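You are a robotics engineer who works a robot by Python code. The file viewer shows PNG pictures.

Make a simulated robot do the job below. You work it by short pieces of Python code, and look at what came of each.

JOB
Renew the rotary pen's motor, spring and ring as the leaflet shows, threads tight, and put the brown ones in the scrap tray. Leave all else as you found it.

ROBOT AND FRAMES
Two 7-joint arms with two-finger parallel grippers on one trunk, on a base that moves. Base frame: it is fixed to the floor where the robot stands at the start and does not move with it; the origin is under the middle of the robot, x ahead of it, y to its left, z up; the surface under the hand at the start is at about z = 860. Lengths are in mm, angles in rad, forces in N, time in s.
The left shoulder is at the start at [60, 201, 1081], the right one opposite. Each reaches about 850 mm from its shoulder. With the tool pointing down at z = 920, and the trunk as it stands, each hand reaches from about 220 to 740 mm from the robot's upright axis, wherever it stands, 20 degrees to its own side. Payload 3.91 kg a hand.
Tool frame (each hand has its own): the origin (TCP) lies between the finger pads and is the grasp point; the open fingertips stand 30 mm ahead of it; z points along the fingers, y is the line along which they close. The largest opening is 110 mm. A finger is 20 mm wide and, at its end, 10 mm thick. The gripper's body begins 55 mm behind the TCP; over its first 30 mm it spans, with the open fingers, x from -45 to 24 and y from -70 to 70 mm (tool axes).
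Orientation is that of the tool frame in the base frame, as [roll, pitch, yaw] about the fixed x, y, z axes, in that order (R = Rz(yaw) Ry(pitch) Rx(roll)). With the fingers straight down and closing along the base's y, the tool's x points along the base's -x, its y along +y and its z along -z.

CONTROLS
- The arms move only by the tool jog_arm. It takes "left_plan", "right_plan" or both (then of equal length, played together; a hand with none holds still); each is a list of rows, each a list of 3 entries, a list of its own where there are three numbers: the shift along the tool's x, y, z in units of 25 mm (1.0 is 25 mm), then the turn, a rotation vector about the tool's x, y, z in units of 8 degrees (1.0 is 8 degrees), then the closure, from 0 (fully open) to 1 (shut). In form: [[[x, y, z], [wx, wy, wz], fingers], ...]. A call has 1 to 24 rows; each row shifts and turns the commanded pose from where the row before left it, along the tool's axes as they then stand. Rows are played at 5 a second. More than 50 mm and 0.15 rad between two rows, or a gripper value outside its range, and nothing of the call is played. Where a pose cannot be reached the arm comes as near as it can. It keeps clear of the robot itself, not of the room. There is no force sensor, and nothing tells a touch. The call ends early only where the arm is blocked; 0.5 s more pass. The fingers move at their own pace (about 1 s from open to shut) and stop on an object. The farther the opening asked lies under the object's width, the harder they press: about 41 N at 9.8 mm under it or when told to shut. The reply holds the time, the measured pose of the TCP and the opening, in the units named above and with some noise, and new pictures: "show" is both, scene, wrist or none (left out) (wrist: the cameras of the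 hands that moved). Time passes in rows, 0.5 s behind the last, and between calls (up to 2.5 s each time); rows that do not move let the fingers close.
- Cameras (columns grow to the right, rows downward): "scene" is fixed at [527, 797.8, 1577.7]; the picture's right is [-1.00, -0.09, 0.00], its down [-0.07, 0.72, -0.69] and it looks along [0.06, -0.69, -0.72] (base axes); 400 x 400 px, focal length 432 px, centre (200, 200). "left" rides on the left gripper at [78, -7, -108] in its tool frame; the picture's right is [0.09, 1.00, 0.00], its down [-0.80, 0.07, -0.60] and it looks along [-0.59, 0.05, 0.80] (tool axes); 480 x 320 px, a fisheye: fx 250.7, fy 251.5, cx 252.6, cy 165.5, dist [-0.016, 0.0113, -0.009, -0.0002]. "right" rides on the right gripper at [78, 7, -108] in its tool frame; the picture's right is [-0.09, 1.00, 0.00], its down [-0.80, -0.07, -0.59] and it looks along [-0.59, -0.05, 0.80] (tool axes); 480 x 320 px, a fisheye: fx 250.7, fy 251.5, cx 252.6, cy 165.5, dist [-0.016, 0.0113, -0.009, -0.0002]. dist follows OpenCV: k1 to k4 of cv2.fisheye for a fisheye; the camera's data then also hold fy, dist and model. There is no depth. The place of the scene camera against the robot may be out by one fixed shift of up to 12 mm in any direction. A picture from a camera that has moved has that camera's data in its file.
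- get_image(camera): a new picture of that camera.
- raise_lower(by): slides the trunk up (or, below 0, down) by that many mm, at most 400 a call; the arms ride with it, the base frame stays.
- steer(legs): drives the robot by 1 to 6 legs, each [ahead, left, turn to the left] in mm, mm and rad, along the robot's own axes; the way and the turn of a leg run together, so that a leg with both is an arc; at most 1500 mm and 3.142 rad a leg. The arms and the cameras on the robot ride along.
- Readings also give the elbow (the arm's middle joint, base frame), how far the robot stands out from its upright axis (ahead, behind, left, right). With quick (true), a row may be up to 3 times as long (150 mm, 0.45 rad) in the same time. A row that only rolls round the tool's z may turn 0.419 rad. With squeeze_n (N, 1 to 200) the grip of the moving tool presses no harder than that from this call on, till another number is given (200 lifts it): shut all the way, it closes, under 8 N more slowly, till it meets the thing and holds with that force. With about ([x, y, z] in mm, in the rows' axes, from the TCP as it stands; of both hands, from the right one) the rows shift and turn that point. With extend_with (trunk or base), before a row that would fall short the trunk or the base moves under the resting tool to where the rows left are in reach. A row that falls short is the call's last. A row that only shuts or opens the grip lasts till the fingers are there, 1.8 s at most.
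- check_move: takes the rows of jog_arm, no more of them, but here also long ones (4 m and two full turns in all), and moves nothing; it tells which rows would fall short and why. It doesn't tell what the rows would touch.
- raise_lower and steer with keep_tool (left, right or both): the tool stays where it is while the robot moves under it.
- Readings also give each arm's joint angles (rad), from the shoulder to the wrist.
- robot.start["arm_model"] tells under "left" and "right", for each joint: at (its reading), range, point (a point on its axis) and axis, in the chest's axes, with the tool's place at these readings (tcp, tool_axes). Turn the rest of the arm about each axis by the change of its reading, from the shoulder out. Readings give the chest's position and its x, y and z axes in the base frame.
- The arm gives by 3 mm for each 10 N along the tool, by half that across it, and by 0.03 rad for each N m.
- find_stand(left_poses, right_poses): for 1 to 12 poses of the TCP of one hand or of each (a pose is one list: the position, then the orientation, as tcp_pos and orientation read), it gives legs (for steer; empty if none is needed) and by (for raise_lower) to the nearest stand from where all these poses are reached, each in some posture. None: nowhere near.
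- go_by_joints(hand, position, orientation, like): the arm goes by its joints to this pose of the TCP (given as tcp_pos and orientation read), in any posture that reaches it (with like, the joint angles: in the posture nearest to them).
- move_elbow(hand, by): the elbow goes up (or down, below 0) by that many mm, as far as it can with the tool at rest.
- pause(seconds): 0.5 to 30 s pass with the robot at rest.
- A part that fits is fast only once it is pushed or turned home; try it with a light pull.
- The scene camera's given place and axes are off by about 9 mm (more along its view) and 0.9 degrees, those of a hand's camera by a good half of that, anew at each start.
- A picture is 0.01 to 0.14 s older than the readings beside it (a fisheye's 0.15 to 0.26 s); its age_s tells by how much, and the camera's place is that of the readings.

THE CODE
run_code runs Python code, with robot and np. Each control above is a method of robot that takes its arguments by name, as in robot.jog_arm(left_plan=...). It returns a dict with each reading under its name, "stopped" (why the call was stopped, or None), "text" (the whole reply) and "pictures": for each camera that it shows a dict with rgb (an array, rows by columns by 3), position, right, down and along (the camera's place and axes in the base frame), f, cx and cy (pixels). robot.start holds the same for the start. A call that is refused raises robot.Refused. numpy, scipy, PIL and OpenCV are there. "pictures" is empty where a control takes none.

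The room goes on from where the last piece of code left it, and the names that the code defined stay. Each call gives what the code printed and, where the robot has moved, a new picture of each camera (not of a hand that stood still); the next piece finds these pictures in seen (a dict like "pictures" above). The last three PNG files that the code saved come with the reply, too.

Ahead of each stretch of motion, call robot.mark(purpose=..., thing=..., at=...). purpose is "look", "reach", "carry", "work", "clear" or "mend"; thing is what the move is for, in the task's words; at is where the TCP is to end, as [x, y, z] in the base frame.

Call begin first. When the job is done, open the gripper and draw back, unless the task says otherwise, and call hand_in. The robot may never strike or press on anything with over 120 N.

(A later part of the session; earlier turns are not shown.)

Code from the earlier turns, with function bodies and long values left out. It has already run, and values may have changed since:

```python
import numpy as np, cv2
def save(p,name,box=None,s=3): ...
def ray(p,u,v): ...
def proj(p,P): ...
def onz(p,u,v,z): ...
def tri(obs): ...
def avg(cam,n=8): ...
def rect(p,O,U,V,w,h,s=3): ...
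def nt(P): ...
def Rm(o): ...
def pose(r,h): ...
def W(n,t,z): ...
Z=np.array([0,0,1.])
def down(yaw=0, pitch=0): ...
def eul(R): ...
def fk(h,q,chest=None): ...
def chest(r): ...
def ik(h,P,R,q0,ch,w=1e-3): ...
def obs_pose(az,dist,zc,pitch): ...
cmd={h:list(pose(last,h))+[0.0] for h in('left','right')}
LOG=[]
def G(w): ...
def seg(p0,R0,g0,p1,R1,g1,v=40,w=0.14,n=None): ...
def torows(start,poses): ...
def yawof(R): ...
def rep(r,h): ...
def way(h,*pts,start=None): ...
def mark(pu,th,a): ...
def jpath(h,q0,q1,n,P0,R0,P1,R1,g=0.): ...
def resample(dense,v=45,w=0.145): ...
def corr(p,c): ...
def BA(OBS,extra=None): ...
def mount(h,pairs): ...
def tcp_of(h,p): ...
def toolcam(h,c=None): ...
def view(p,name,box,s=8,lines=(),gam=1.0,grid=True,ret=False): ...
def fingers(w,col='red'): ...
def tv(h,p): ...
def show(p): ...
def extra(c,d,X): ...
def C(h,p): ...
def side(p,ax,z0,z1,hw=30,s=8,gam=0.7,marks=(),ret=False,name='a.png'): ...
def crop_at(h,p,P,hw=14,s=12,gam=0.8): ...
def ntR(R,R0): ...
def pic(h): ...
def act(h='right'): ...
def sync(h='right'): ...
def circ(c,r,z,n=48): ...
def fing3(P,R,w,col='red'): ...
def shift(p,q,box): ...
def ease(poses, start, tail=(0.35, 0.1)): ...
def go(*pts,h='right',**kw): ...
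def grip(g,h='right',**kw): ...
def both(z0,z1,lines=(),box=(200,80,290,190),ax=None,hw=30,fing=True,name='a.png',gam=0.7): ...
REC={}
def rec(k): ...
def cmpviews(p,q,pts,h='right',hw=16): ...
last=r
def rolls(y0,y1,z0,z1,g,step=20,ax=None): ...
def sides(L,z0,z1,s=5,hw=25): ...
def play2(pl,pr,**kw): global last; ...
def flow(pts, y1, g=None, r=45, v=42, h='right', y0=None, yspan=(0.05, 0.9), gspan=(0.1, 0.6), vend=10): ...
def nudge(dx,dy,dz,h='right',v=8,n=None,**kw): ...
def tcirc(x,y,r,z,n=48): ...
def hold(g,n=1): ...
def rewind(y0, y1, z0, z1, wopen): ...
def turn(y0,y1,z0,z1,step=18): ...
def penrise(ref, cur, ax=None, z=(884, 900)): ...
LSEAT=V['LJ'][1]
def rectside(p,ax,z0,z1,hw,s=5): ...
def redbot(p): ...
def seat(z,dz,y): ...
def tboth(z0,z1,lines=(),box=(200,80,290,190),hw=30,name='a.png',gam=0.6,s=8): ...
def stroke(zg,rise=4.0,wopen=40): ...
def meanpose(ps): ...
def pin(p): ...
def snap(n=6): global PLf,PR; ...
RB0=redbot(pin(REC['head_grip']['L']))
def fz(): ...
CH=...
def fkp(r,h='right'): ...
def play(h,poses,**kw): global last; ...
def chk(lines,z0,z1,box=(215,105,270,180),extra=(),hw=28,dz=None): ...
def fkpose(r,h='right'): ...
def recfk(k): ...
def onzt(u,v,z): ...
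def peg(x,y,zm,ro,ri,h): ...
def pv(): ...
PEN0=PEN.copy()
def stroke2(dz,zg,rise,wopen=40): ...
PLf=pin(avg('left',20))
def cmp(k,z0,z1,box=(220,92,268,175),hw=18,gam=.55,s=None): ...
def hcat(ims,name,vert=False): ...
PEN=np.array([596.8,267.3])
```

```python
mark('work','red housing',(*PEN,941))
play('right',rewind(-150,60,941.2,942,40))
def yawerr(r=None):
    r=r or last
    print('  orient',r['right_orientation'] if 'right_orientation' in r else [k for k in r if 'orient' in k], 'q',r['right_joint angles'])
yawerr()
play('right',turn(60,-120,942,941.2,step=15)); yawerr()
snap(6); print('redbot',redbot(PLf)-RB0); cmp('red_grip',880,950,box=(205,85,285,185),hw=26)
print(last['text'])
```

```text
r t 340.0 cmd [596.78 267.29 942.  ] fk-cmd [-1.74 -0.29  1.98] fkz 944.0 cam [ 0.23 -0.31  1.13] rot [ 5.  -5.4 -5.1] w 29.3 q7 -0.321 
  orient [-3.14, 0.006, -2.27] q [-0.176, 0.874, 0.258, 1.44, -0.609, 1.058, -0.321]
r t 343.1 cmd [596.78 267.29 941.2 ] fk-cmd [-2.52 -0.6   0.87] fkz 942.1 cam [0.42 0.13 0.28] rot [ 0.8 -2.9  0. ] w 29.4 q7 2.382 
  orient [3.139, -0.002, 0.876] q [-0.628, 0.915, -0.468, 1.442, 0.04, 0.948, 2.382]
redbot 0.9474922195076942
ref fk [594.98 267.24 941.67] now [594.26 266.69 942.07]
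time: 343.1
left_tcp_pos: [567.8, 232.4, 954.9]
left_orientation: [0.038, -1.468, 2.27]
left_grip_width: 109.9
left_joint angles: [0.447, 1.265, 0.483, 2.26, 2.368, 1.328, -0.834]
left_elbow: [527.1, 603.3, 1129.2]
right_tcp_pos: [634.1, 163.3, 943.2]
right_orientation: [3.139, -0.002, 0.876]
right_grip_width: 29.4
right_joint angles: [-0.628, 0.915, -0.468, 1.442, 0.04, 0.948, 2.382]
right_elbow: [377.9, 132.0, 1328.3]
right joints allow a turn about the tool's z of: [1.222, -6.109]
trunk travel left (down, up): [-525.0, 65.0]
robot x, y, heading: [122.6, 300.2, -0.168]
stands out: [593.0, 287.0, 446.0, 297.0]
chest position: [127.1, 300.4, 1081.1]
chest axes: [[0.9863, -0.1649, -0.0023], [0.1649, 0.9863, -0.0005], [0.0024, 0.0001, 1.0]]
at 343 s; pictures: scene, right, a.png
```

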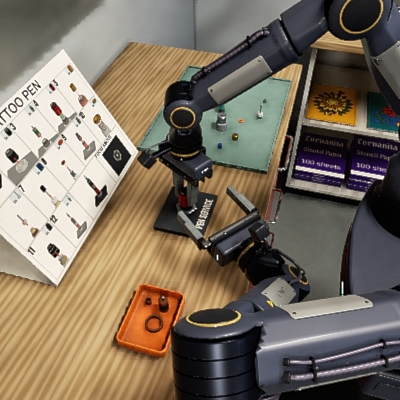

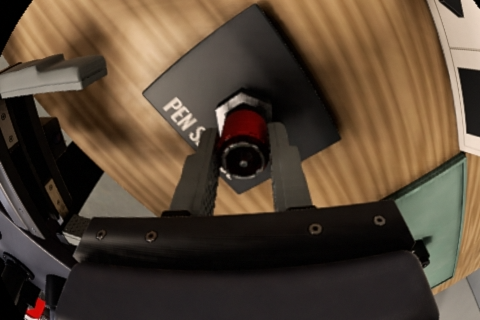

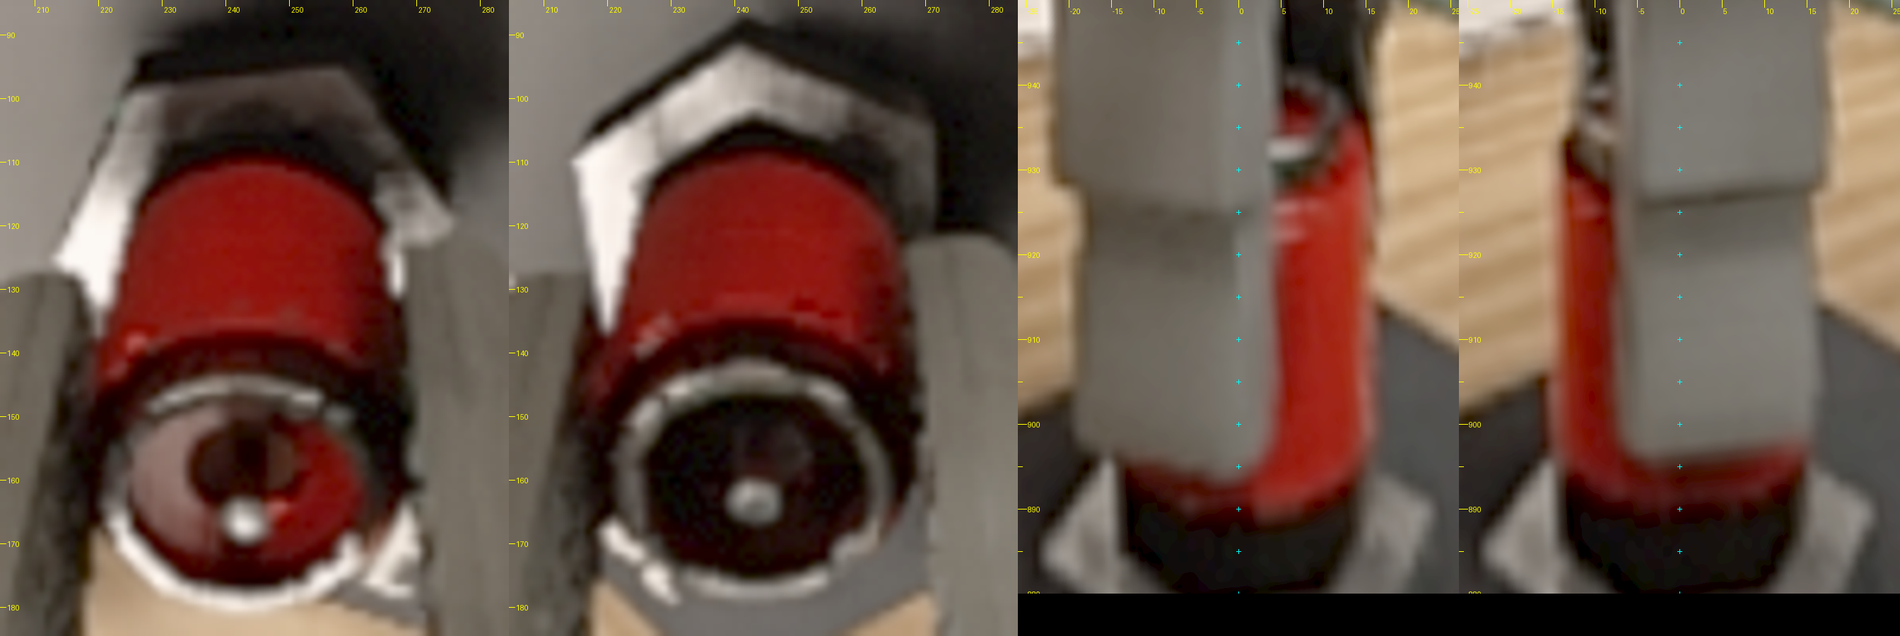

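```python
prev=None
for h,c,r in LOG:
    if h!='right': continue
    p=nt(c[0])
    if abs(p[0]-596.6)<3 and abs(p[1]-267.5)<3 and p[2]<1045:
        RF=fk('right',r['right_joint angles'],CH)[1]
        o=r['right_orientation']; 
        yc=np.arctan2(c[1][1,0],c[1][0,0]); dy=(o[2]-yc+np.pi)%(2*np.pi)-np.pi
        print(r['time'],'z',round(p[2],1),'yaw',round((np.degrees(yc)+9.73)%360-180),'g',round(c[2],2),'w',r['right_grip_width'],'q7',r['right_joint angles'][6],'rotz',np.round(ntR(RF,c[1]),1)[2],'read',round(dy*1e3,1))
```

```text
18.8 z 1034.7 yaw 10 g 0.76 w 25.5 q7 0.291 rotz -0.8 read -1.1
20.4 z 1034.7 yaw 10 g 1.0 w 11.7 q7 0.291 rotz -1.6 read -1.1
21.3 z 1039.2 yaw 10 g 1.0 w 11.7 q7 0.29 rotz -1.3 read -1.1
22.2 z 1034.7 yaw 10 g 1.0 w 11.7 q7 0.291 rotz -0.6 read -2.1
24.5 z 1034.9 yaw 55 g 1.0 w 11.6 q7 -0.408 rotz -5.7 read -5.5
26.3 z 1034.9 yaw 115 g 1.0 w 11.8 q7 -1.365 rotz -0.7 read -1.7
27.1 z 1038.9 yaw 115 g 1.0 w 11.8 q7 -1.361 rotz -6.3 read -4.7
29.7 z 1034.9 yaw 115 g 1.0 w 11.8 q7 -1.36 rotz -7.2 read -4.7
35.2 z 1038.9 yaw 115 g 1.0 w 11.9 q7 -1.363 rotz -2.3 read -5.7
38.2 z 1034.5 yaw -65 g 0.78 w 24.3 q7 1.466 rotz -3.4 read -2.3
39.0 z 1034.5 yaw -65 g 1.0 w 11.4 q7 1.466 rotz -3.4 read -1.3
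42.6 z 1038.5 yaw 115 g 1.0 w 11.4 q7 -1.36 rotz -1.5 read -1.7
57.8 z 1027.7 yaw -140 g 0.56 w 47.6 q7 2.627 rotz -2.6 read -0.3
59.1 z 998.0 yaw -140 g 0.56 w 47.6 q7 2.613 rotz 2.1 read 0.7
60.5 z 998.0 yaw -140 g 1.0 w 31.8 q7 2.618 rotz -5.0 read -5.3
63.3 z 998.6 yaw -38 g 1.0 w 31.4 q7 1.084 rotz -6.6 read -5.5
66.9 z 1001.0 yaw -160 g 1.0 w 31.4 q7 -2.681 rotz -1.9 read -1.2
72.3 z 999.0 yaw -150 g 1.0 w 32.0 q7 2.763 rotz 1.3 read 4.2
77.0 z 1001.5 yaw -155 g 1.0 w 32.0 q7 -2.759 rotz -2.2 read -1.5
77.9 z 1006.0 yaw -155 g 1.0 w 32.0 q7 -2.763 rotz -0.9 read -0.5
83.6 z 1000.0 yaw -150 g 1.0 w 32.1 q7 2.773 rotz -4.9 read -5.8
88.3 z 1005.0 yaw -155 g 1.0 w 32.1 q7 -2.759 rotz -4.0 read -3.5
93.9 z 1001.0 yaw -150 g 1.0 w 32.3 q7 2.765 rotz 3.0 read 2.2
97.9 z 1006.0 yaw -155 g 1.0 w 32.3 q7 -2.758 rotz -2.1 read -3.5
100.0 z 1040.0 yaw -155 g 1.0 w 32.3 q7 -2.78 rotz -1.5 read -4.5
109.4 z 984.0 yaw 10 g 0.56 w 47.6 q7 0.394 rotz 1.5 read -0.1
111.4 z 983.2 yaw 10 g 1.0 w 31.9 q7 0.393 rotz -1.0 read -0.1
112.3 z 988.2 yaw 10 g 1.0 w 31.9 q7 0.393 rotz 1.1 read 0.9
113.5 z 1010.2 yaw 10 g 1.0 w 31.9 q7 0.386 rotz 0.0 read 0.9
122.4 z 964.0 yaw -150 g 0.58 w 46.2 q7 2.841 rotz -0.5 read 0.2
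123.6 z 964.0 yaw -150 g 1.0 w 29.4 q7 2.841 rotz 1.6 read 0.2
128.3 z 966.0 yaw -155 g 1.0 w 29.4 q7 -2.676 rotz -4.3 read -5.5
134.2 z 965.0 yaw -150 g 1.0 w 29.4 q7 2.838 rotz -6.6 read -6.8
138.3 z 969.5 yaw -155 g 1.0 w 29.4 q7 -2.681 rotz -3.0 read -6.5
143.6 z 966.0 yaw -150 g 1.0 w 29.3 q7 2.848 rotz -3.9 read -2.8
147.7 z 969.5 yaw -155 g 1.0 w 29.3 q7 -2.681 rotz 0.5 read -1.5
152.9 z 967.0 yaw -150 g 1.0 w 28.9 q7 2.852 rotz -8.7 read -7.8
157.1 z 971.0 yaw -155 g 1.0 w 28.9 q7 -2.679 rotz -3.3 read -2.5
158.1 z 983.0 yaw -155 g 1.0 w 28.9 q7 -2.684 rotz -6.9 read -4.5
159.8 z 1030.0 yaw -155 g 1.0 w 28.9 q7 -2.717 rotz -5.1 read -4.5
169.0 z 998.5 yaw 10 g 0.76 w 26.1 q7 0.476 rotz -5.8 read -6.3
170.4 z 998.5 yaw 10 g 1.0 w 13.3 q7 0.475 rotz -6.7 read -6.3
171.4 z 1003.5 yaw 10 g 1.0 w 13.3 q7 0.473 rotz -5.6 read -6.3
172.7 z 1017.5 yaw 10 g 1.0 w 13.3 q7 0.468 rotz -7.2 read -6.3
181.6 z 988.0 yaw 10 g 0.78 w 23.7 q7 0.483 rotz -6.5 read -6.3
183.3 z 987.2 yaw 10 g 1.0 w 11.0 q7 0.485 rotz -5.7 read -6.3
184.2 z 994.2 yaw 10 g 1.0 w 10.9 q7 0.483 rotz -4.7 read -4.1
185.5 z 1019.2 yaw 10 g 1.0 w 10.9 q7 0.471 rotz -5.7 read -6.3
195.9 z 977.0 yaw 10 g 0.73 w 29.9 q7 0.487 rotz -6.7 read -9.3
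197.8 z 977.0 yaw 10 g 1.0 w 14.5 q7 0.487 rotz -7.2 read -7.3
198.7 z 982.0 yaw 10 g 1.0 w 14.5 q7 0.483 rotz -6.6 read -9.3
199.9 z 1002.0 yaw 10 g 1.0 w 14.5 q7 0.475 rotz -6.3 read -9.3
201.4 z 1015.0 yaw -20 g 1.0 w 14.5 q7 0.951 rotz -5.0 read -4.7
215.7 z 968.0 yaw 10 g 0.73 w 30.5 q7 0.485 rotz -3.4 read -4.1
217.2 z 968.0 yaw 10 g 1.0 w 14.7 q7 0.482 rotz -5.3 read -7.3
218.1 z 972.5 yaw 10 g 1.0 w 14.7 q7 0.482 rotz -5.2 read -7.3
219.0 z 984.5 yaw 10 g 1.0 w 14.7 q7 0.475 rotz -5.5 read -7.3
220.2 z 1010.5 yaw -14 g 1.0 w 14.7 q7 0.838 rotz -3.1 read -2.4
229.4 z 961.0 yaw -150 g 0.6 w 43.8 q7 2.934 rotz -10.5 read -10.8
230.5 z 940.0 yaw -150 g 0.6 w 43.8 q7 2.855 rotz -8.5 read -8.8
231.7 z 940.0 yaw -150 g 1.0 w 29.3 q7 2.857 rotz -9.3 read -8.8
236.4 z 941.5 yaw -155 g 1.0 w 29.3 q7 -2.646 rotz -5.4 read -5.5
241.6 z 940.7 yaw -150 g 1.0 w 29.3 q7 2.831 rotz -9.2 read -8.8
245.6 z 941.5 yaw -155 g 1.0 w 29.4 q7 -2.651 rotz -9.6 read -8.5
250.7 z 941.4 yaw -150 g 1.0 w 29.0 q7 2.824 rotz -11.7 read -10.8
254.8 z 942.2 yaw -155 g 1.0 w 29.0 q7 -2.648 rotz -9.5 read -9.5
260.0 z 942.2 yaw -150 g 1.0 w 28.9 q7 2.829 rotz -7.9 read -10.8
264.1 z 946.7 yaw -155 g 1.0 w 28.7 q7 -2.651 rotz -8.0 read -6.5
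266.1 z 991.7 yaw -155 g 1.0 w 28.7 q7 -2.681 rotz -10.2 read -9.5
275.7 z 941.0 yaw 10 g 0.71 w 31.7 q7 0.539 rotz -4.7 read -6.3
278.2 z 941.0 yaw 10 g 1.0 w 16.3 q7 0.548 rotz -13.0 read -13.3
279.2 z 945.5 yaw 10 g 1.0 w 16.3 q7 0.548 rotz -13.7 read -13.3
280.3 z 961.5 yaw 10 g 1.0 w 16.3 q7 0.539 rotz -12.7 read -13.3
295.9 z 956.0 yaw 10 g 1.0 w 16.6 q7 0.529 rotz -9.1 read -8.3
296.8 z 952.5 yaw 10 g 1.0 w 16.6 q7 0.529 rotz -8.4 read -8.3
298.1 z 941.0 yaw 10 g 1.0 w 16.6 q7 0.534 rotz -9.9 read -9.3
299.0 z 943.0 yaw 10 g 0.69 w 33.8 q7 0.534 rotz -9.5 read -9.3
308.5 z 980.0 yaw -155 g 1.0 w 28.7 q7 -2.676 rotz -5.5 read -6.5
309.8 z 955.0 yaw -155 g 1.0 w 28.7 q7 -2.66 rotz -6.4 read -6.5
310.8 z 953.0 yaw -155 g 1.0 w 28.7 q7 -2.658 rotz -5.8 read -6.5
312.0 z 944.0 yaw -155 g 1.0 w 28.7 q7 -2.656 rotz -6.6 read -6.5
316.7 z 943.3 yaw -150 g 1.0 w 28.7 q7 2.82 rotz -8.2 read -10.8
323.2 z 942.5 yaw 87 g 1.0 w 29.0 q7 -0.74 rotz -9.5 read -9.2
326.3 z 941.6 yaw -150 g 1.0 w 28.9 q7 2.82 rotz -6.4 read -7.8
332.8 z 942.1 yaw 87 g 1.0 w 29.3 q7 -0.737 rotz -10.3 read -10.2
335.9 z 941.2 yaw -150 g 1.0 w 29.3 q7 2.836 rotz -7.6 read -4.8
340.0 z 942.0 yaw 60 g 1.0 w 29.3 q7 -0.321 rotz -5.1 read -5.8
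343.1 z 941.2 yaw -120 g 1.0 w 29.4 q7 2.382 rotz 0.0 read -1.4
at 343 s; pictures: none, as the robot has not moved
```

```python
mark('work','red housing',(*PEN,941.5))
play('right',rewind(-120,205,941.2,943,40)); snap(8); A1=PLf; print('redbot',redbot(PLf)-RB0)
play('right',turn(205,25,943,942.3,step=18)); snap(8); A2=PLf; print('redbot',redbot(PLf)-RB0)
ims=[side(C('left',x),PEN,875,945,22,12,.55,ret=True) for x in (LSEAT,REC['cam_out']['L'],A1,A2)]
hcat(ims,'a.png')
```

```text
r t 347.5 cmd [596.78 267.29 943.  ] fk-cmd [-2.61 -0.6   1.5 ] fkz 944.5 cam [-0.33 -1.18  0.44] rot [ 2.6 -1.8 -3.7] w 29.0 q7 -2.651 
redbot 0.4416097044944536
r t 350.1 cmd [596.78 267.29 942.3 ] fk-cmd [-2.39 -0.31  0.97] fkz 943.3 cam [ 1.28 -0.49 -0.08] rot [ 1.6 -2.7 -6.7] w 29.1 q7 0.229 
redbot 1.369956621527649
at 350 s; pictures: scene, right, a.png
```

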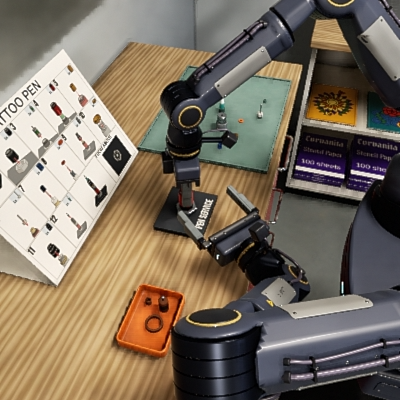

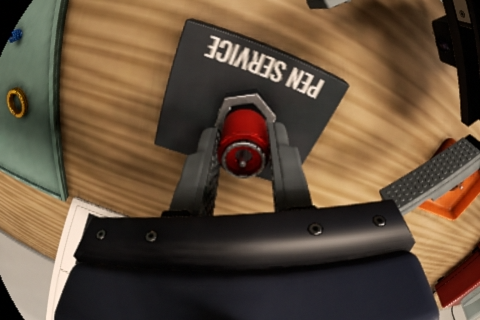

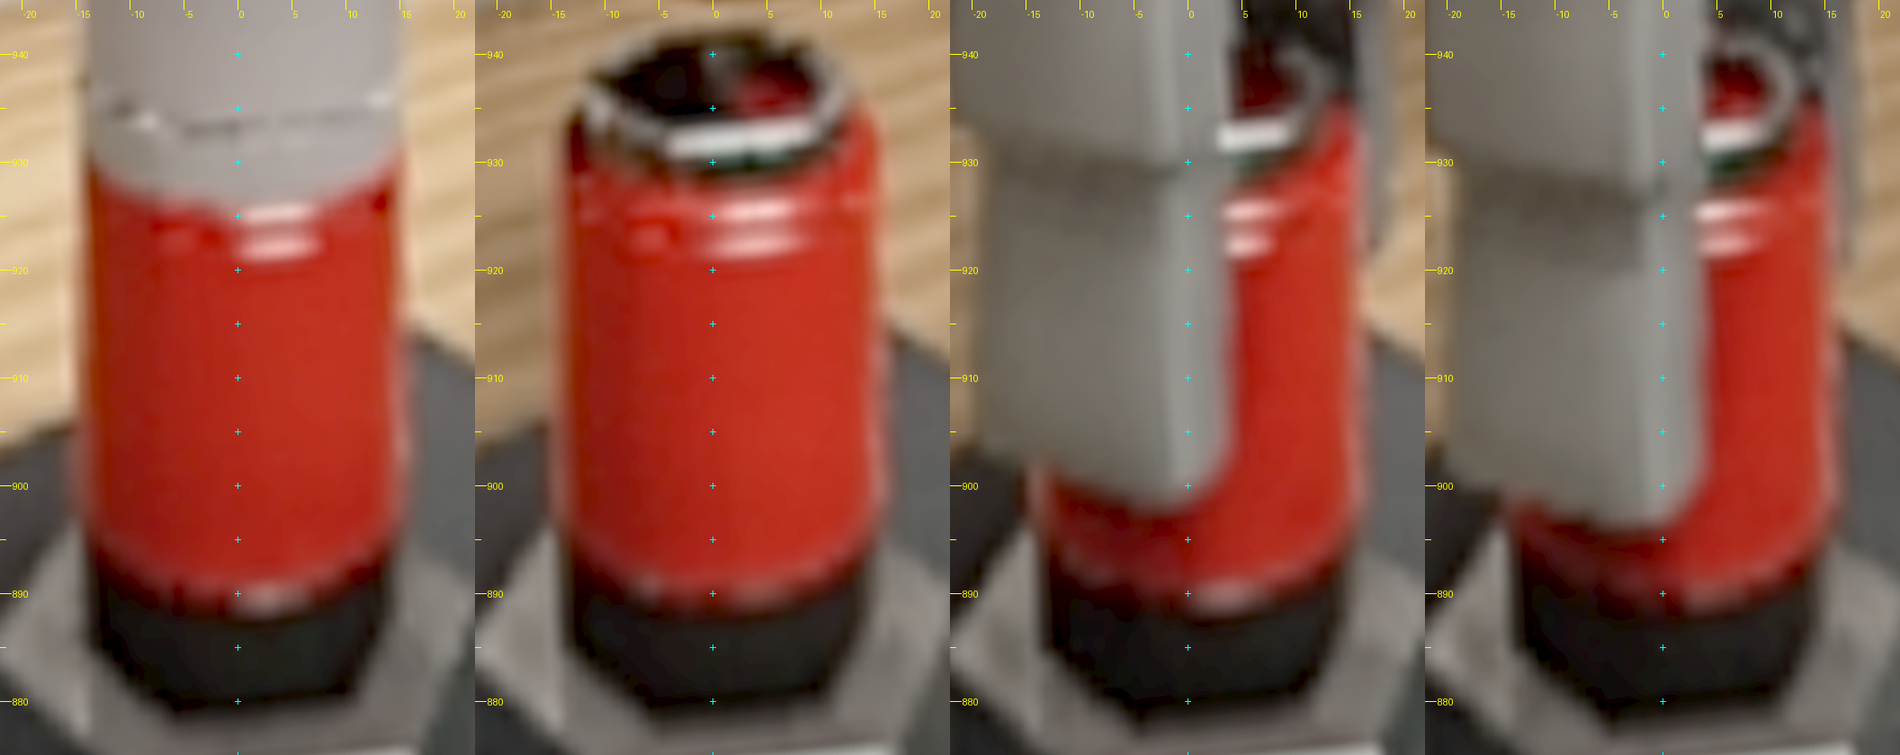

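```python
def prof(p,z0,z1,u0,u1,ch=1,hw=20,ax=None):
    c=C('left',p); ax=PEN0 if ax is None else ax
    A=W(ax[0],ax[1],0); d=A-c['position']; d[2]=0; d/=np.linalg.norm(d); U=np.cross(d,Z)
    zs=np.arange(z0,z1,.1); us=np.arange(u0,u1,.2); a,b=np.meshgrid(us,zs)
    uv=proj(c,A+a[...,None]*U+b[...,None]*Z).astype(np.float32)
    im=cv2.remap(c['rgb'].astype(np.float32),uv[...,0],uv[...,1],cv2.INTER_CUBIC)
    return zs,im[...,ch].mean(1)
def peak(p,z0,z1,u0,u1,ch=1):
    zs,v=prof(p,z0,z1,u0,u1,ch); w=np.clip(v-(v.min()+.5*(v.max()-v.min())),0,None); return round(float((zs*w).sum()/w.sum()),2)
for nm,x in [('LSEAT',LSEAT),('cam_out',REC['cam_out']['L']),('cam_look',REC['cam_look']['L']),('red_grip',REC['red_grip']['L']),('A1',A1),('A2',A2)]:
    print(nm,peak(x,920,923.8,4.5,7),peak(x,923.8,927.5,4.5,7),peak(x,930,935,4.5,7.5))
```

```text
LSEAT 922.51 925.94 931.84
cam_out 922.73 925.73 932.53
cam_look 922.78 925.78 932.59
red_grip 922.71 925.6 932.54
A1 922.56 925.59 932.47
A2 922.64 925.59 932.5
at 350 s; pictures: none, as the robot has not moved
```

```python
for k in ['cam_grip','cam_mid','cam_out','cam_park','cam_rel']: print(k,nt(REC[k]['cmd'][0]),nt(recfk(k)[0]))
mark('clear','red housing',(*PEN,985))
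pk=nt(REC['cam_rel']['cmd'][0])
play('right',hold(G(42)))
mark('reach','brass cam',(pk[0],pk[1],902.5))
play('right',flow([(*PEN,1000),(pk[0],pk[1],975),(pk[0],pk[1],903)],10,g=G(30),r=40,yspan=(0.2,0.8),gspan=(0.4,0.6),vend=7))
snap(6)
box=(205,95,285,185)
hcat([view(REC[k]['R'],'',box,7,gam=.6,ret=True) for k in ('cam_park','cam_rel')]+[view(PR,'',box,7,gam=.6,ret=True)],'a.png')
hcat([side(C('left',x),PEN0,875,950,22,11,.55,ret=True) for x in (REC['cam_look']['L'],PLf)],'b.png')
print(peak(PLf,920,923.8,4.5,7),peak(PLf,923.8,927.5,4.5,7),peak(PLf,930,935,4.5,7.5))
```

```text
cam_grip [596.15 267.3  968.  ] [594.04 265.72 970.36]
cam_mid [596.15 267.3  972.5 ] [592.82 266.53 974.29]
cam_out [596.15 267.3  984.5 ] [593.45 266.05 986.83]
cam_park [552.98 -18.   901.  ] [549.94 -20.12 904.5 ]
cam_rel [552.98 -18.   900.3 ] [548.6  -19.58 901.1 ]
r t 350.9 cmd [596.78 267.29 942.3 ] fk-cmd [-2.31 -0.26  0.53] fkz 942.8 cam [ 1.34 -0.36  0.22] rot [ 0.5 -1.  -6.8] w 42.1 q7 0.229 
r t 354.4 cmd [552.97 -18.   903.  ] fk-cmd [-3.38 -0.15  1.32] fkz 904.3 cam [-0.64 -1.5  -0.72] rot [ 5.8 -6.7 -7.3] w 29.8 q7 -0.131 
923.03 926.05 932.69
at 354 s; pictures: scene, right, a.png, b.png
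```

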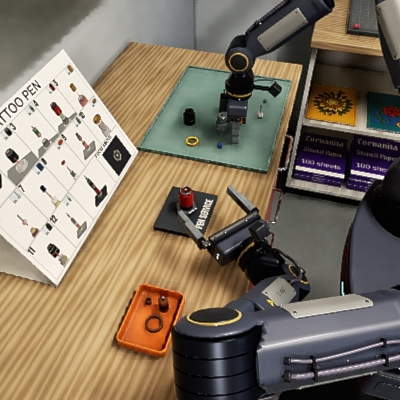

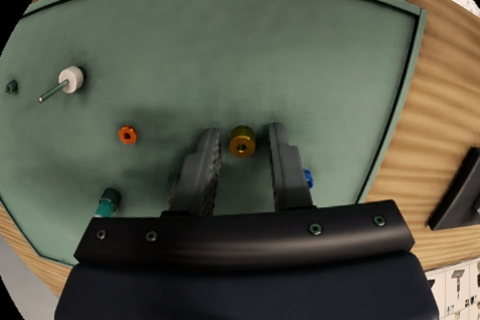

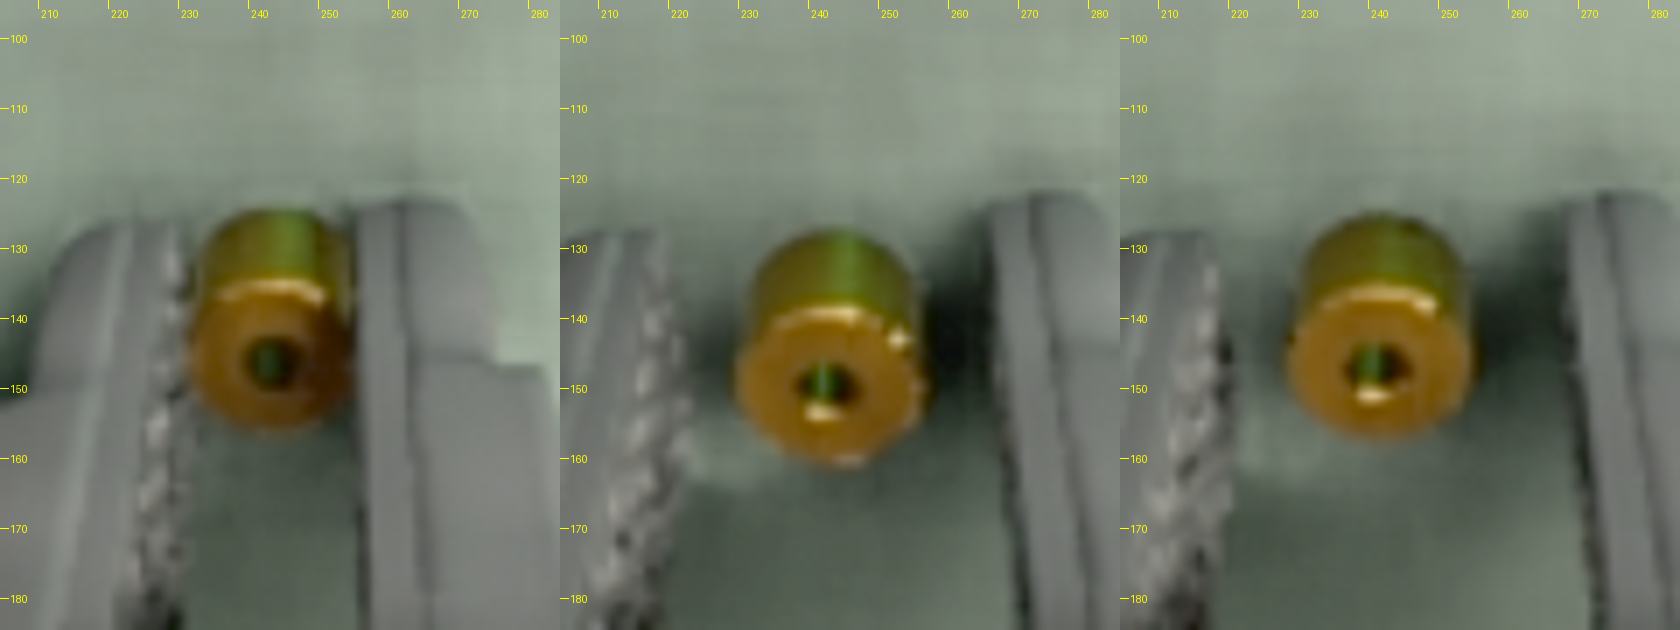

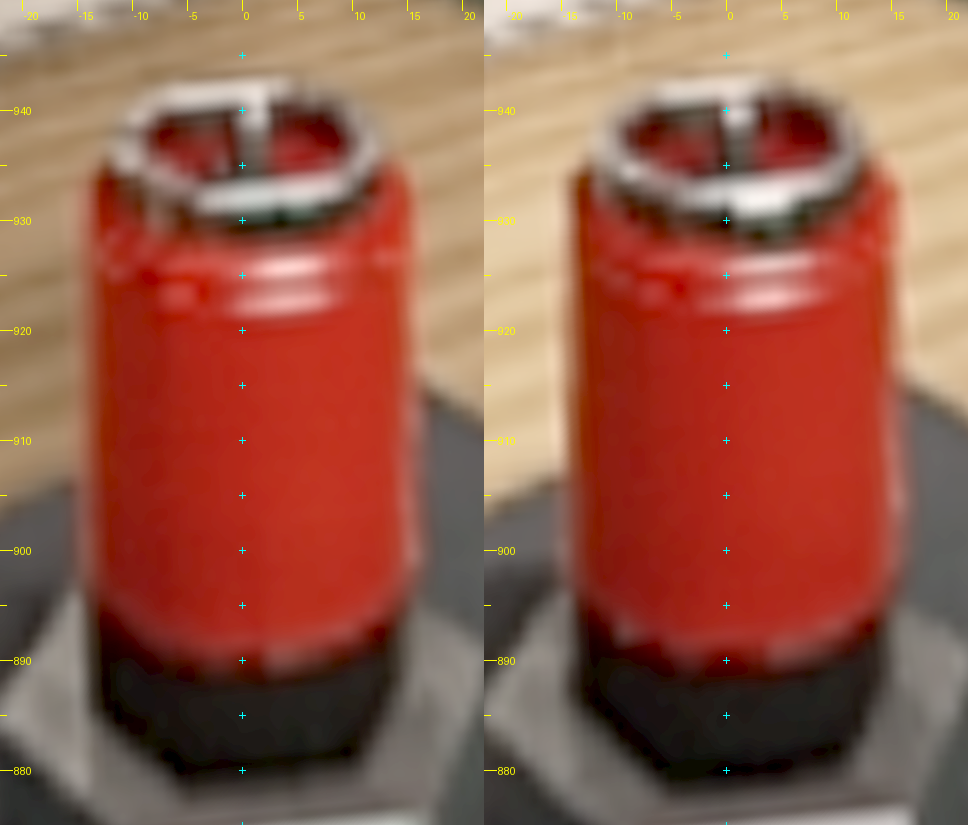

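```python
mark('reach','brass cam',nt(cmd['right'][0]))
nudge(0,-1.0,0,n=1)
grip(1.0,squeeze_n=30)
c=nt(cmd['right'][0])
mark('carry','brass cam',(596.2,267.3,980))
play('right',flow([(c[0],c[1],985),(596.2,267.3,1020),(596.2,267.3,982)],10,r=40,vend=6))
snap(8); rec('cam2_above'); cmp('cam_out',925,975,box=(220,105,268,170),hw=20)
```

```text
r t 354.8 cmd [553.12 -18.98 903.  ] fk-cmd [-4.29  1.22  0.92] fkz 903.9 cam [-0.78 -0.51 -0.71] rot [ 6.3 -4.8 -6.6] w 29.8 q7 -0.131 
r t 356.2 cmd [553.12 -18.98 903.  ] fk-cmd [-4.1   0.44  0.61] fkz 903.6 cam [-2.02  0.49  0.11] rot [ 1.  -2.7 -6.5] w 14.6 q7 -0.127 
r t 360.0 cmd [596.18 267.29 982.  ] fk-cmd [-2.68 -1.42  1.93] fkz 983.9 cam [-0.92 -0.56  0.5 ] rot [ 1.8 -1.2 -8.4] w 14.6 q7 0.457 
ref fk [593.45 266.05 986.83] now [593.5  265.87 983.93]
at 360 s; pictures: scene, right, a.png
```

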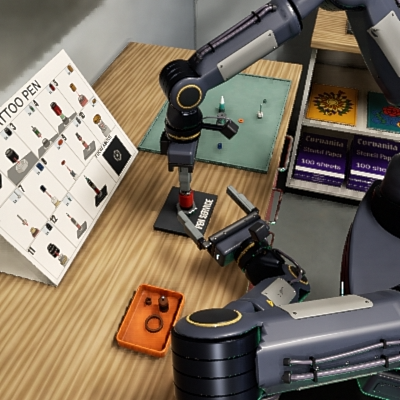

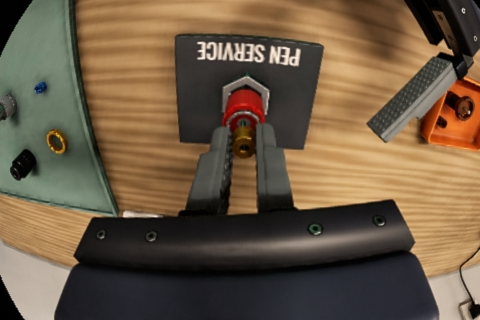

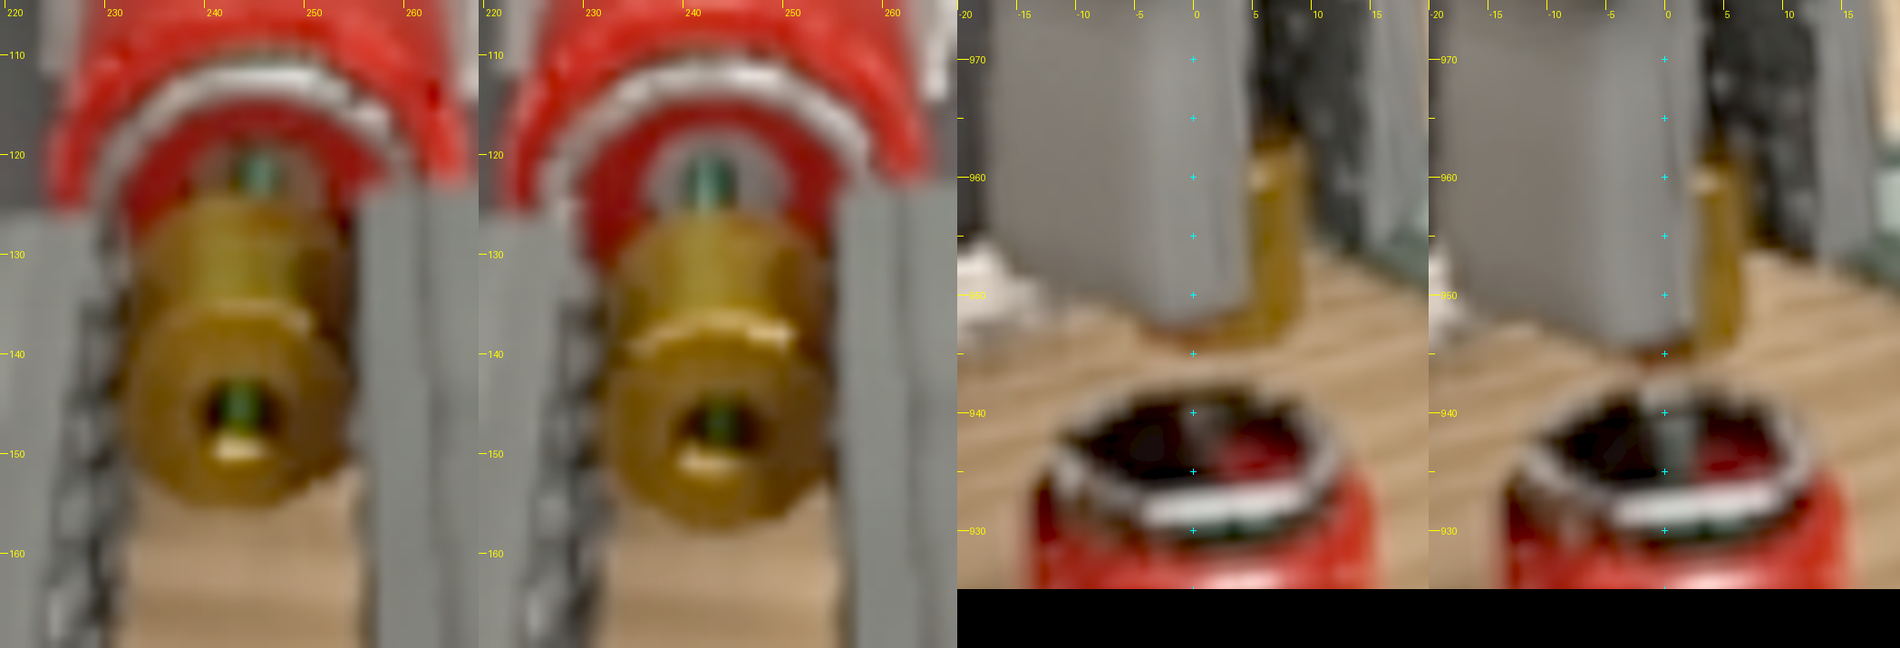

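```python
def profU(p,z0,z1,u0,u1,ax=None):
    c=C('left',p); ax=PEN0 if ax is None else ax
    A=W(ax[0],ax[1],0); d=A-c['position']; d[2]=0; d/=np.linalg.norm(d); U=np.cross(d,Z)
    zs=np.arange(z0,z1,.2); us=np.arange(u0,u1,.1); a,b=np.meshgrid(us,zs)
    uv=proj(c,A+a[...,None]*U+b[...,None]*Z).astype(np.float32)
    im=cv2.remap(c['rgb'].astype(np.float32),uv[...,0],uv[...,1],cv2.INTER_CUBIC)
    return us,im.mean(0)
def multi(keys,z0,z1,box,hw=16,gam=.55,s=None,extra=True):
    s=s or min(11,int(900/(box[3]-box[1]))); s2=min(14,int(900/(z1-z0)))
    Rs=[REC[k]['R'] for k in keys]+([PR] if extra else []); Ls=[REC[k]['L'] for k in keys]+([PLf] if extra else [])
    hcat([view(x,'',box,s,gam=gam,ret=True) for x in Rs],'a.png'); hcat([side(C('left',x),PEN0,z0,z1,hw,s2,gam,ret=True) for x in Ls],'b.png')
multi(['cam_grip','cam_mid','cam_out'],925,970,(222,105,266,165))
```

```text
at 360 s; pictures: a.png, b.png
```

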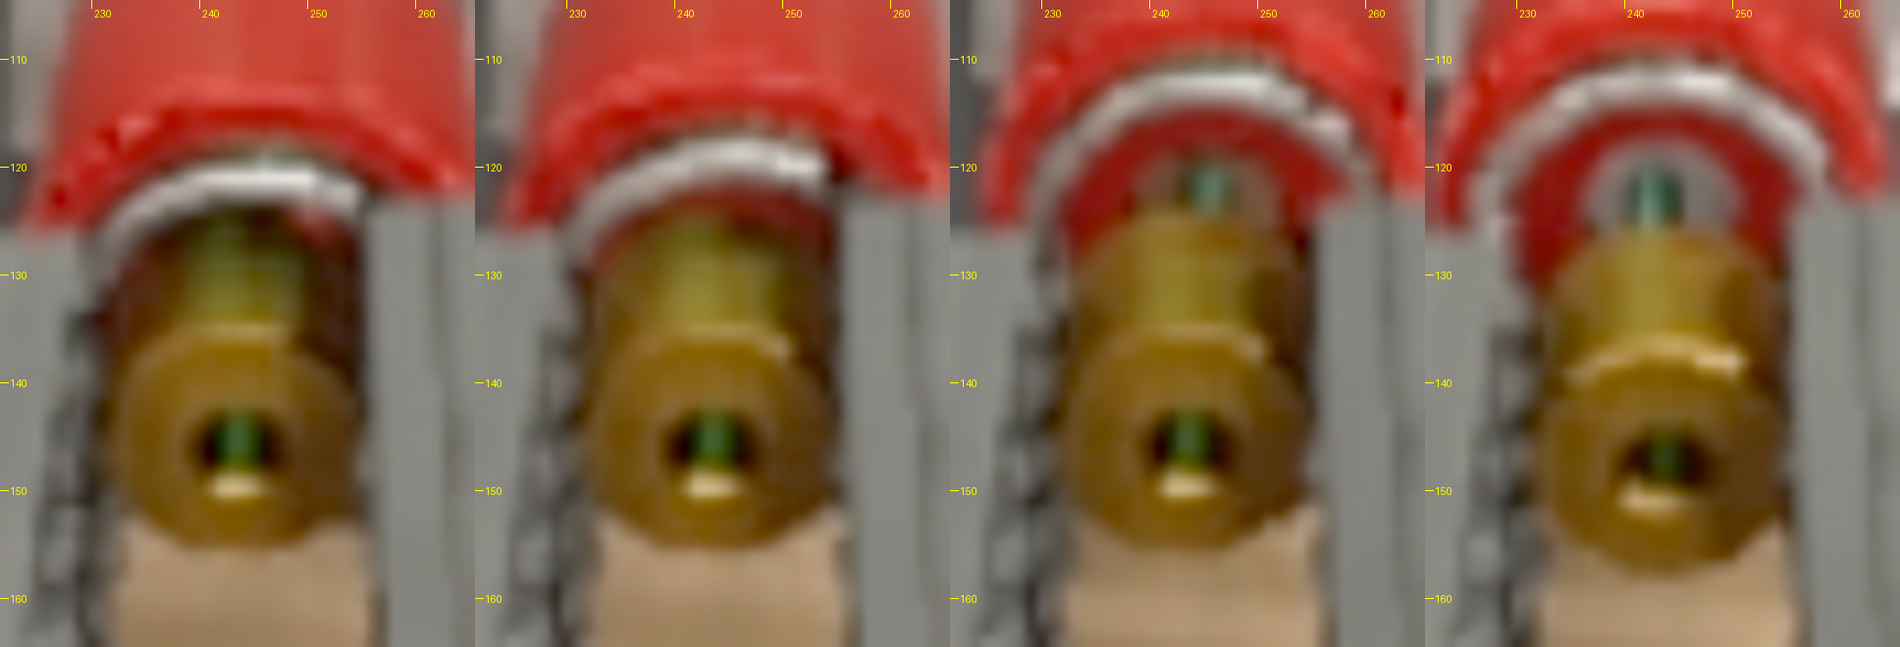

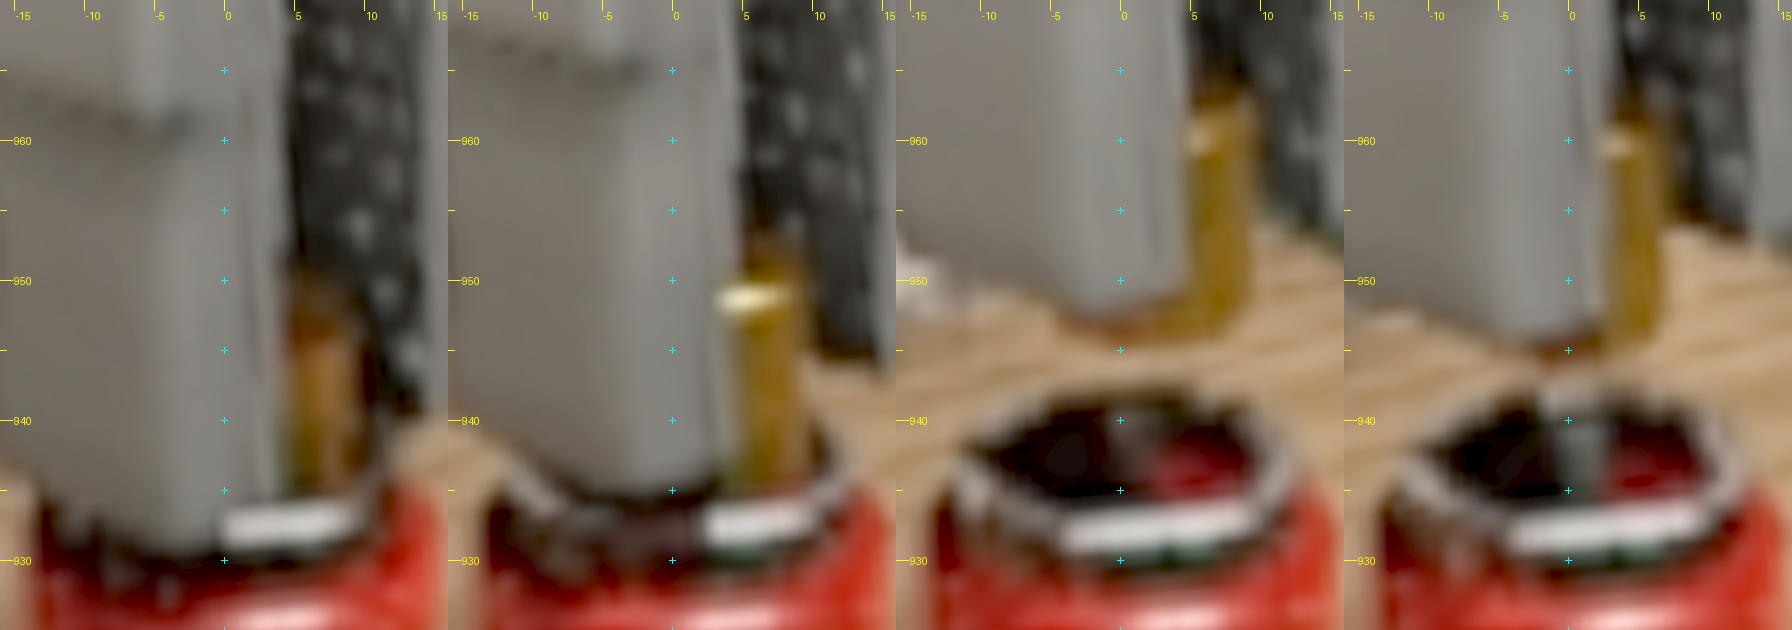

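```python
mark('carry','brass cam',(594.7,266,967))
nudge(1.7,-1.2,-2,n=2); nudge(0,0,-2.5,n=2)
snap(8); multi(['cam_grip','cam_mid','cam_out'],925,970,(222,105,266,165))
```

```text
r t 360.6 cmd [594.7  265.81 980.  ] fk-cmd [-1.48 -0.    2.52] fkz 982.5 cam [-0.27  0.07  0.49] rot [ 2.6 -3.3 -6.4] w 14.6 q7 0.457 
r t 361.3 cmd [594.68 265.8  977.5 ] fk-cmd [-2.28 -0.22  2.36] fkz 979.9 cam [ 0.54 -0.34  1.43] rot [ 1.1 -3.1 -5.9] w 14.6 q7 0.459
at 361 s; pictures: scene, right, a.png, b.png
```

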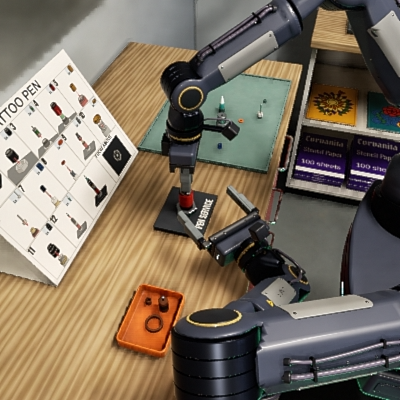

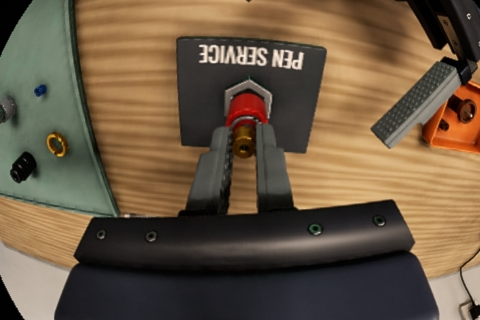

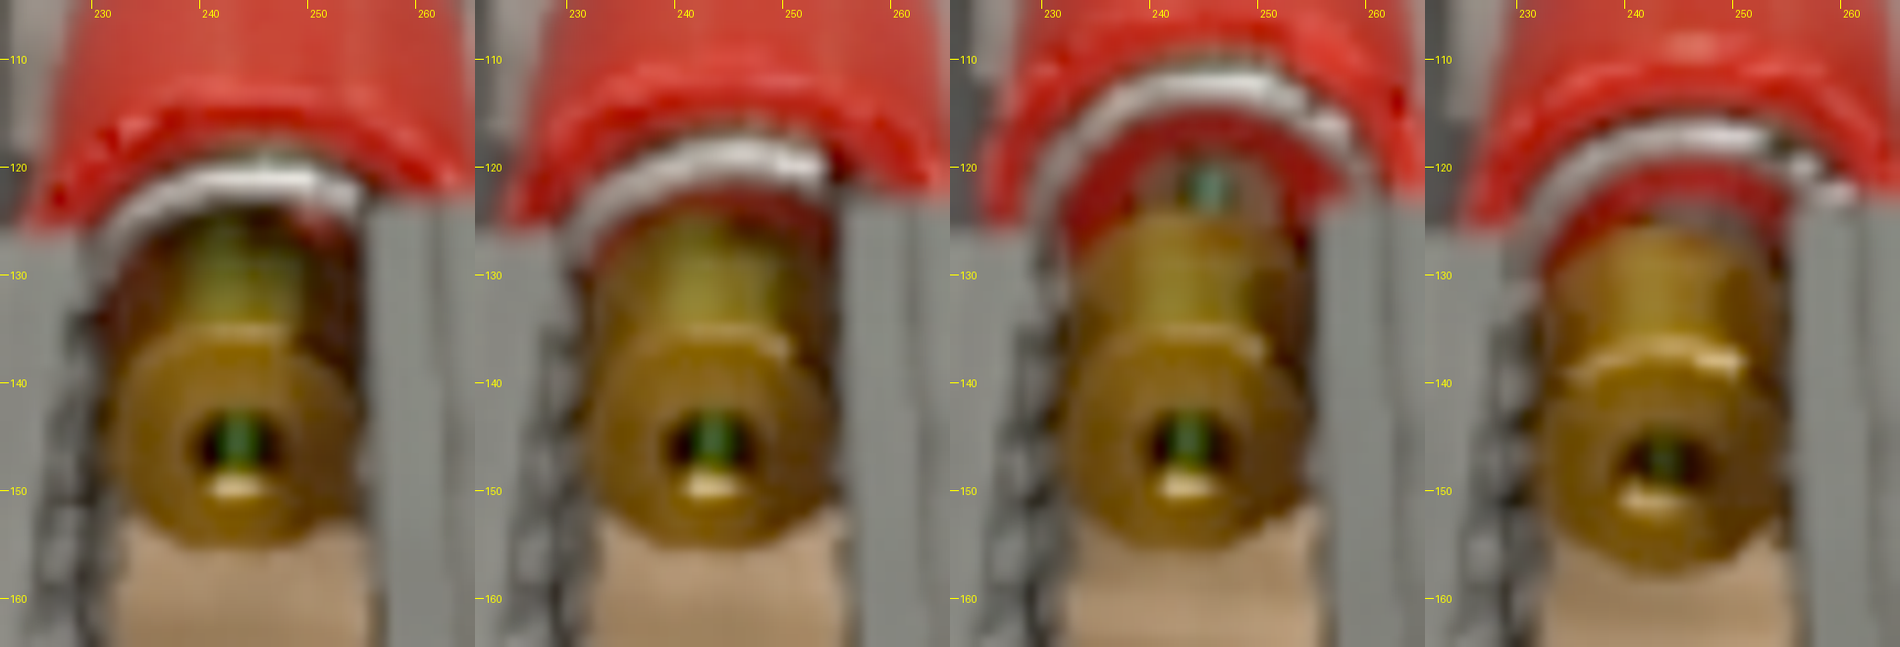

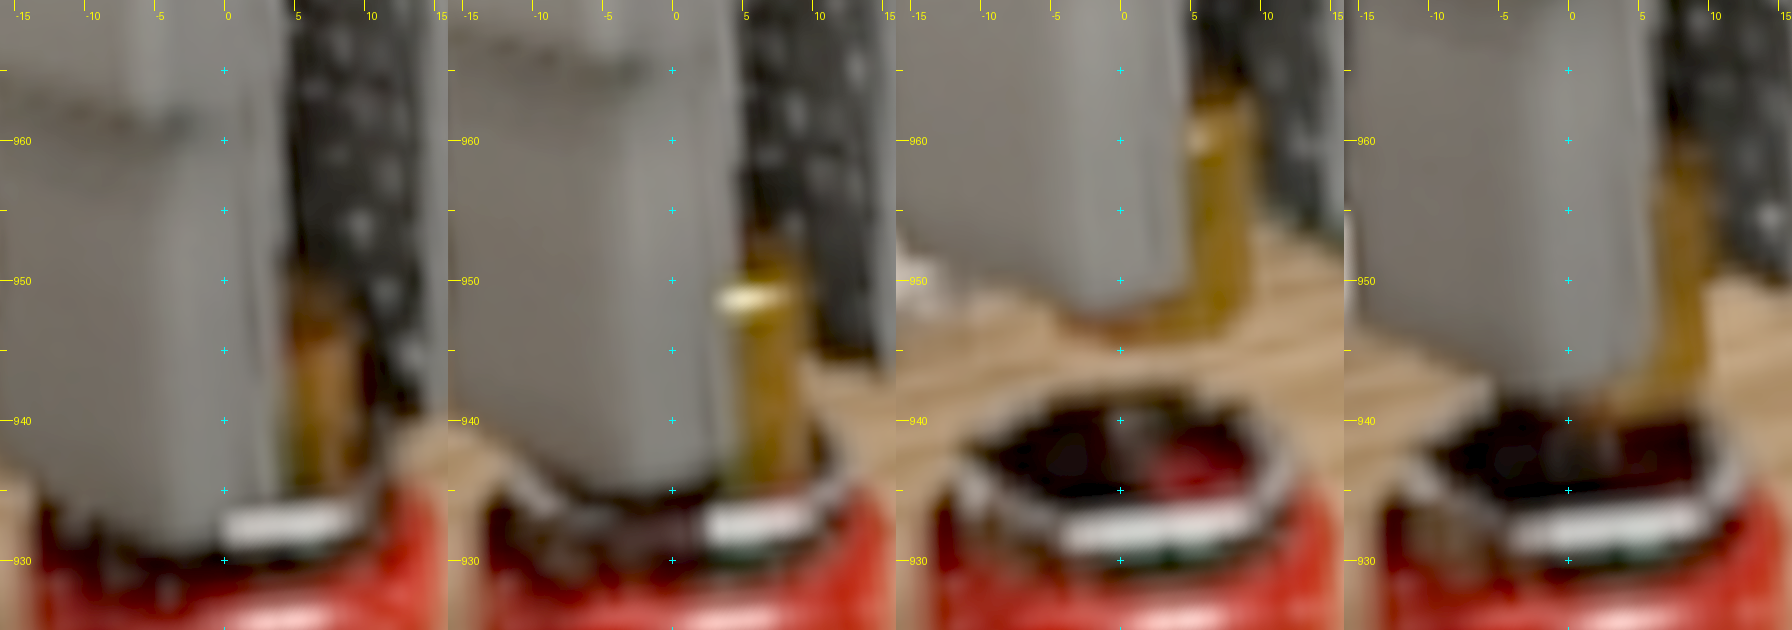

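```python
nudge(-0.3,0.9,-1.0,n=1); nudge(0,0,-6,v=2.5)
snap(8); multi(['cam_grip','cam_mid'],925,970,(222,105,266,165))
```

```text
r t 361.8 cmd [594.8  266.73 976.5 ] fk-cmd [-1.68 -0.4   2.08] fkz 978.6 cam [-0.05  0.63  0.39] rot [ 1.1 -2.  -5.9] w 14.6 q7 0.459 
r t 362.9 cmd [594.78 266.72 970.5 ] fk-cmd [-2.12 -0.48  2.47] fkz 973.0 cam [-0.42 -0.43  1.02] rot [ 1.3 -1.4 -5.9] w 14.9 q7 0.461
at 363 s; pictures: scene, right, a.png, b.png
```

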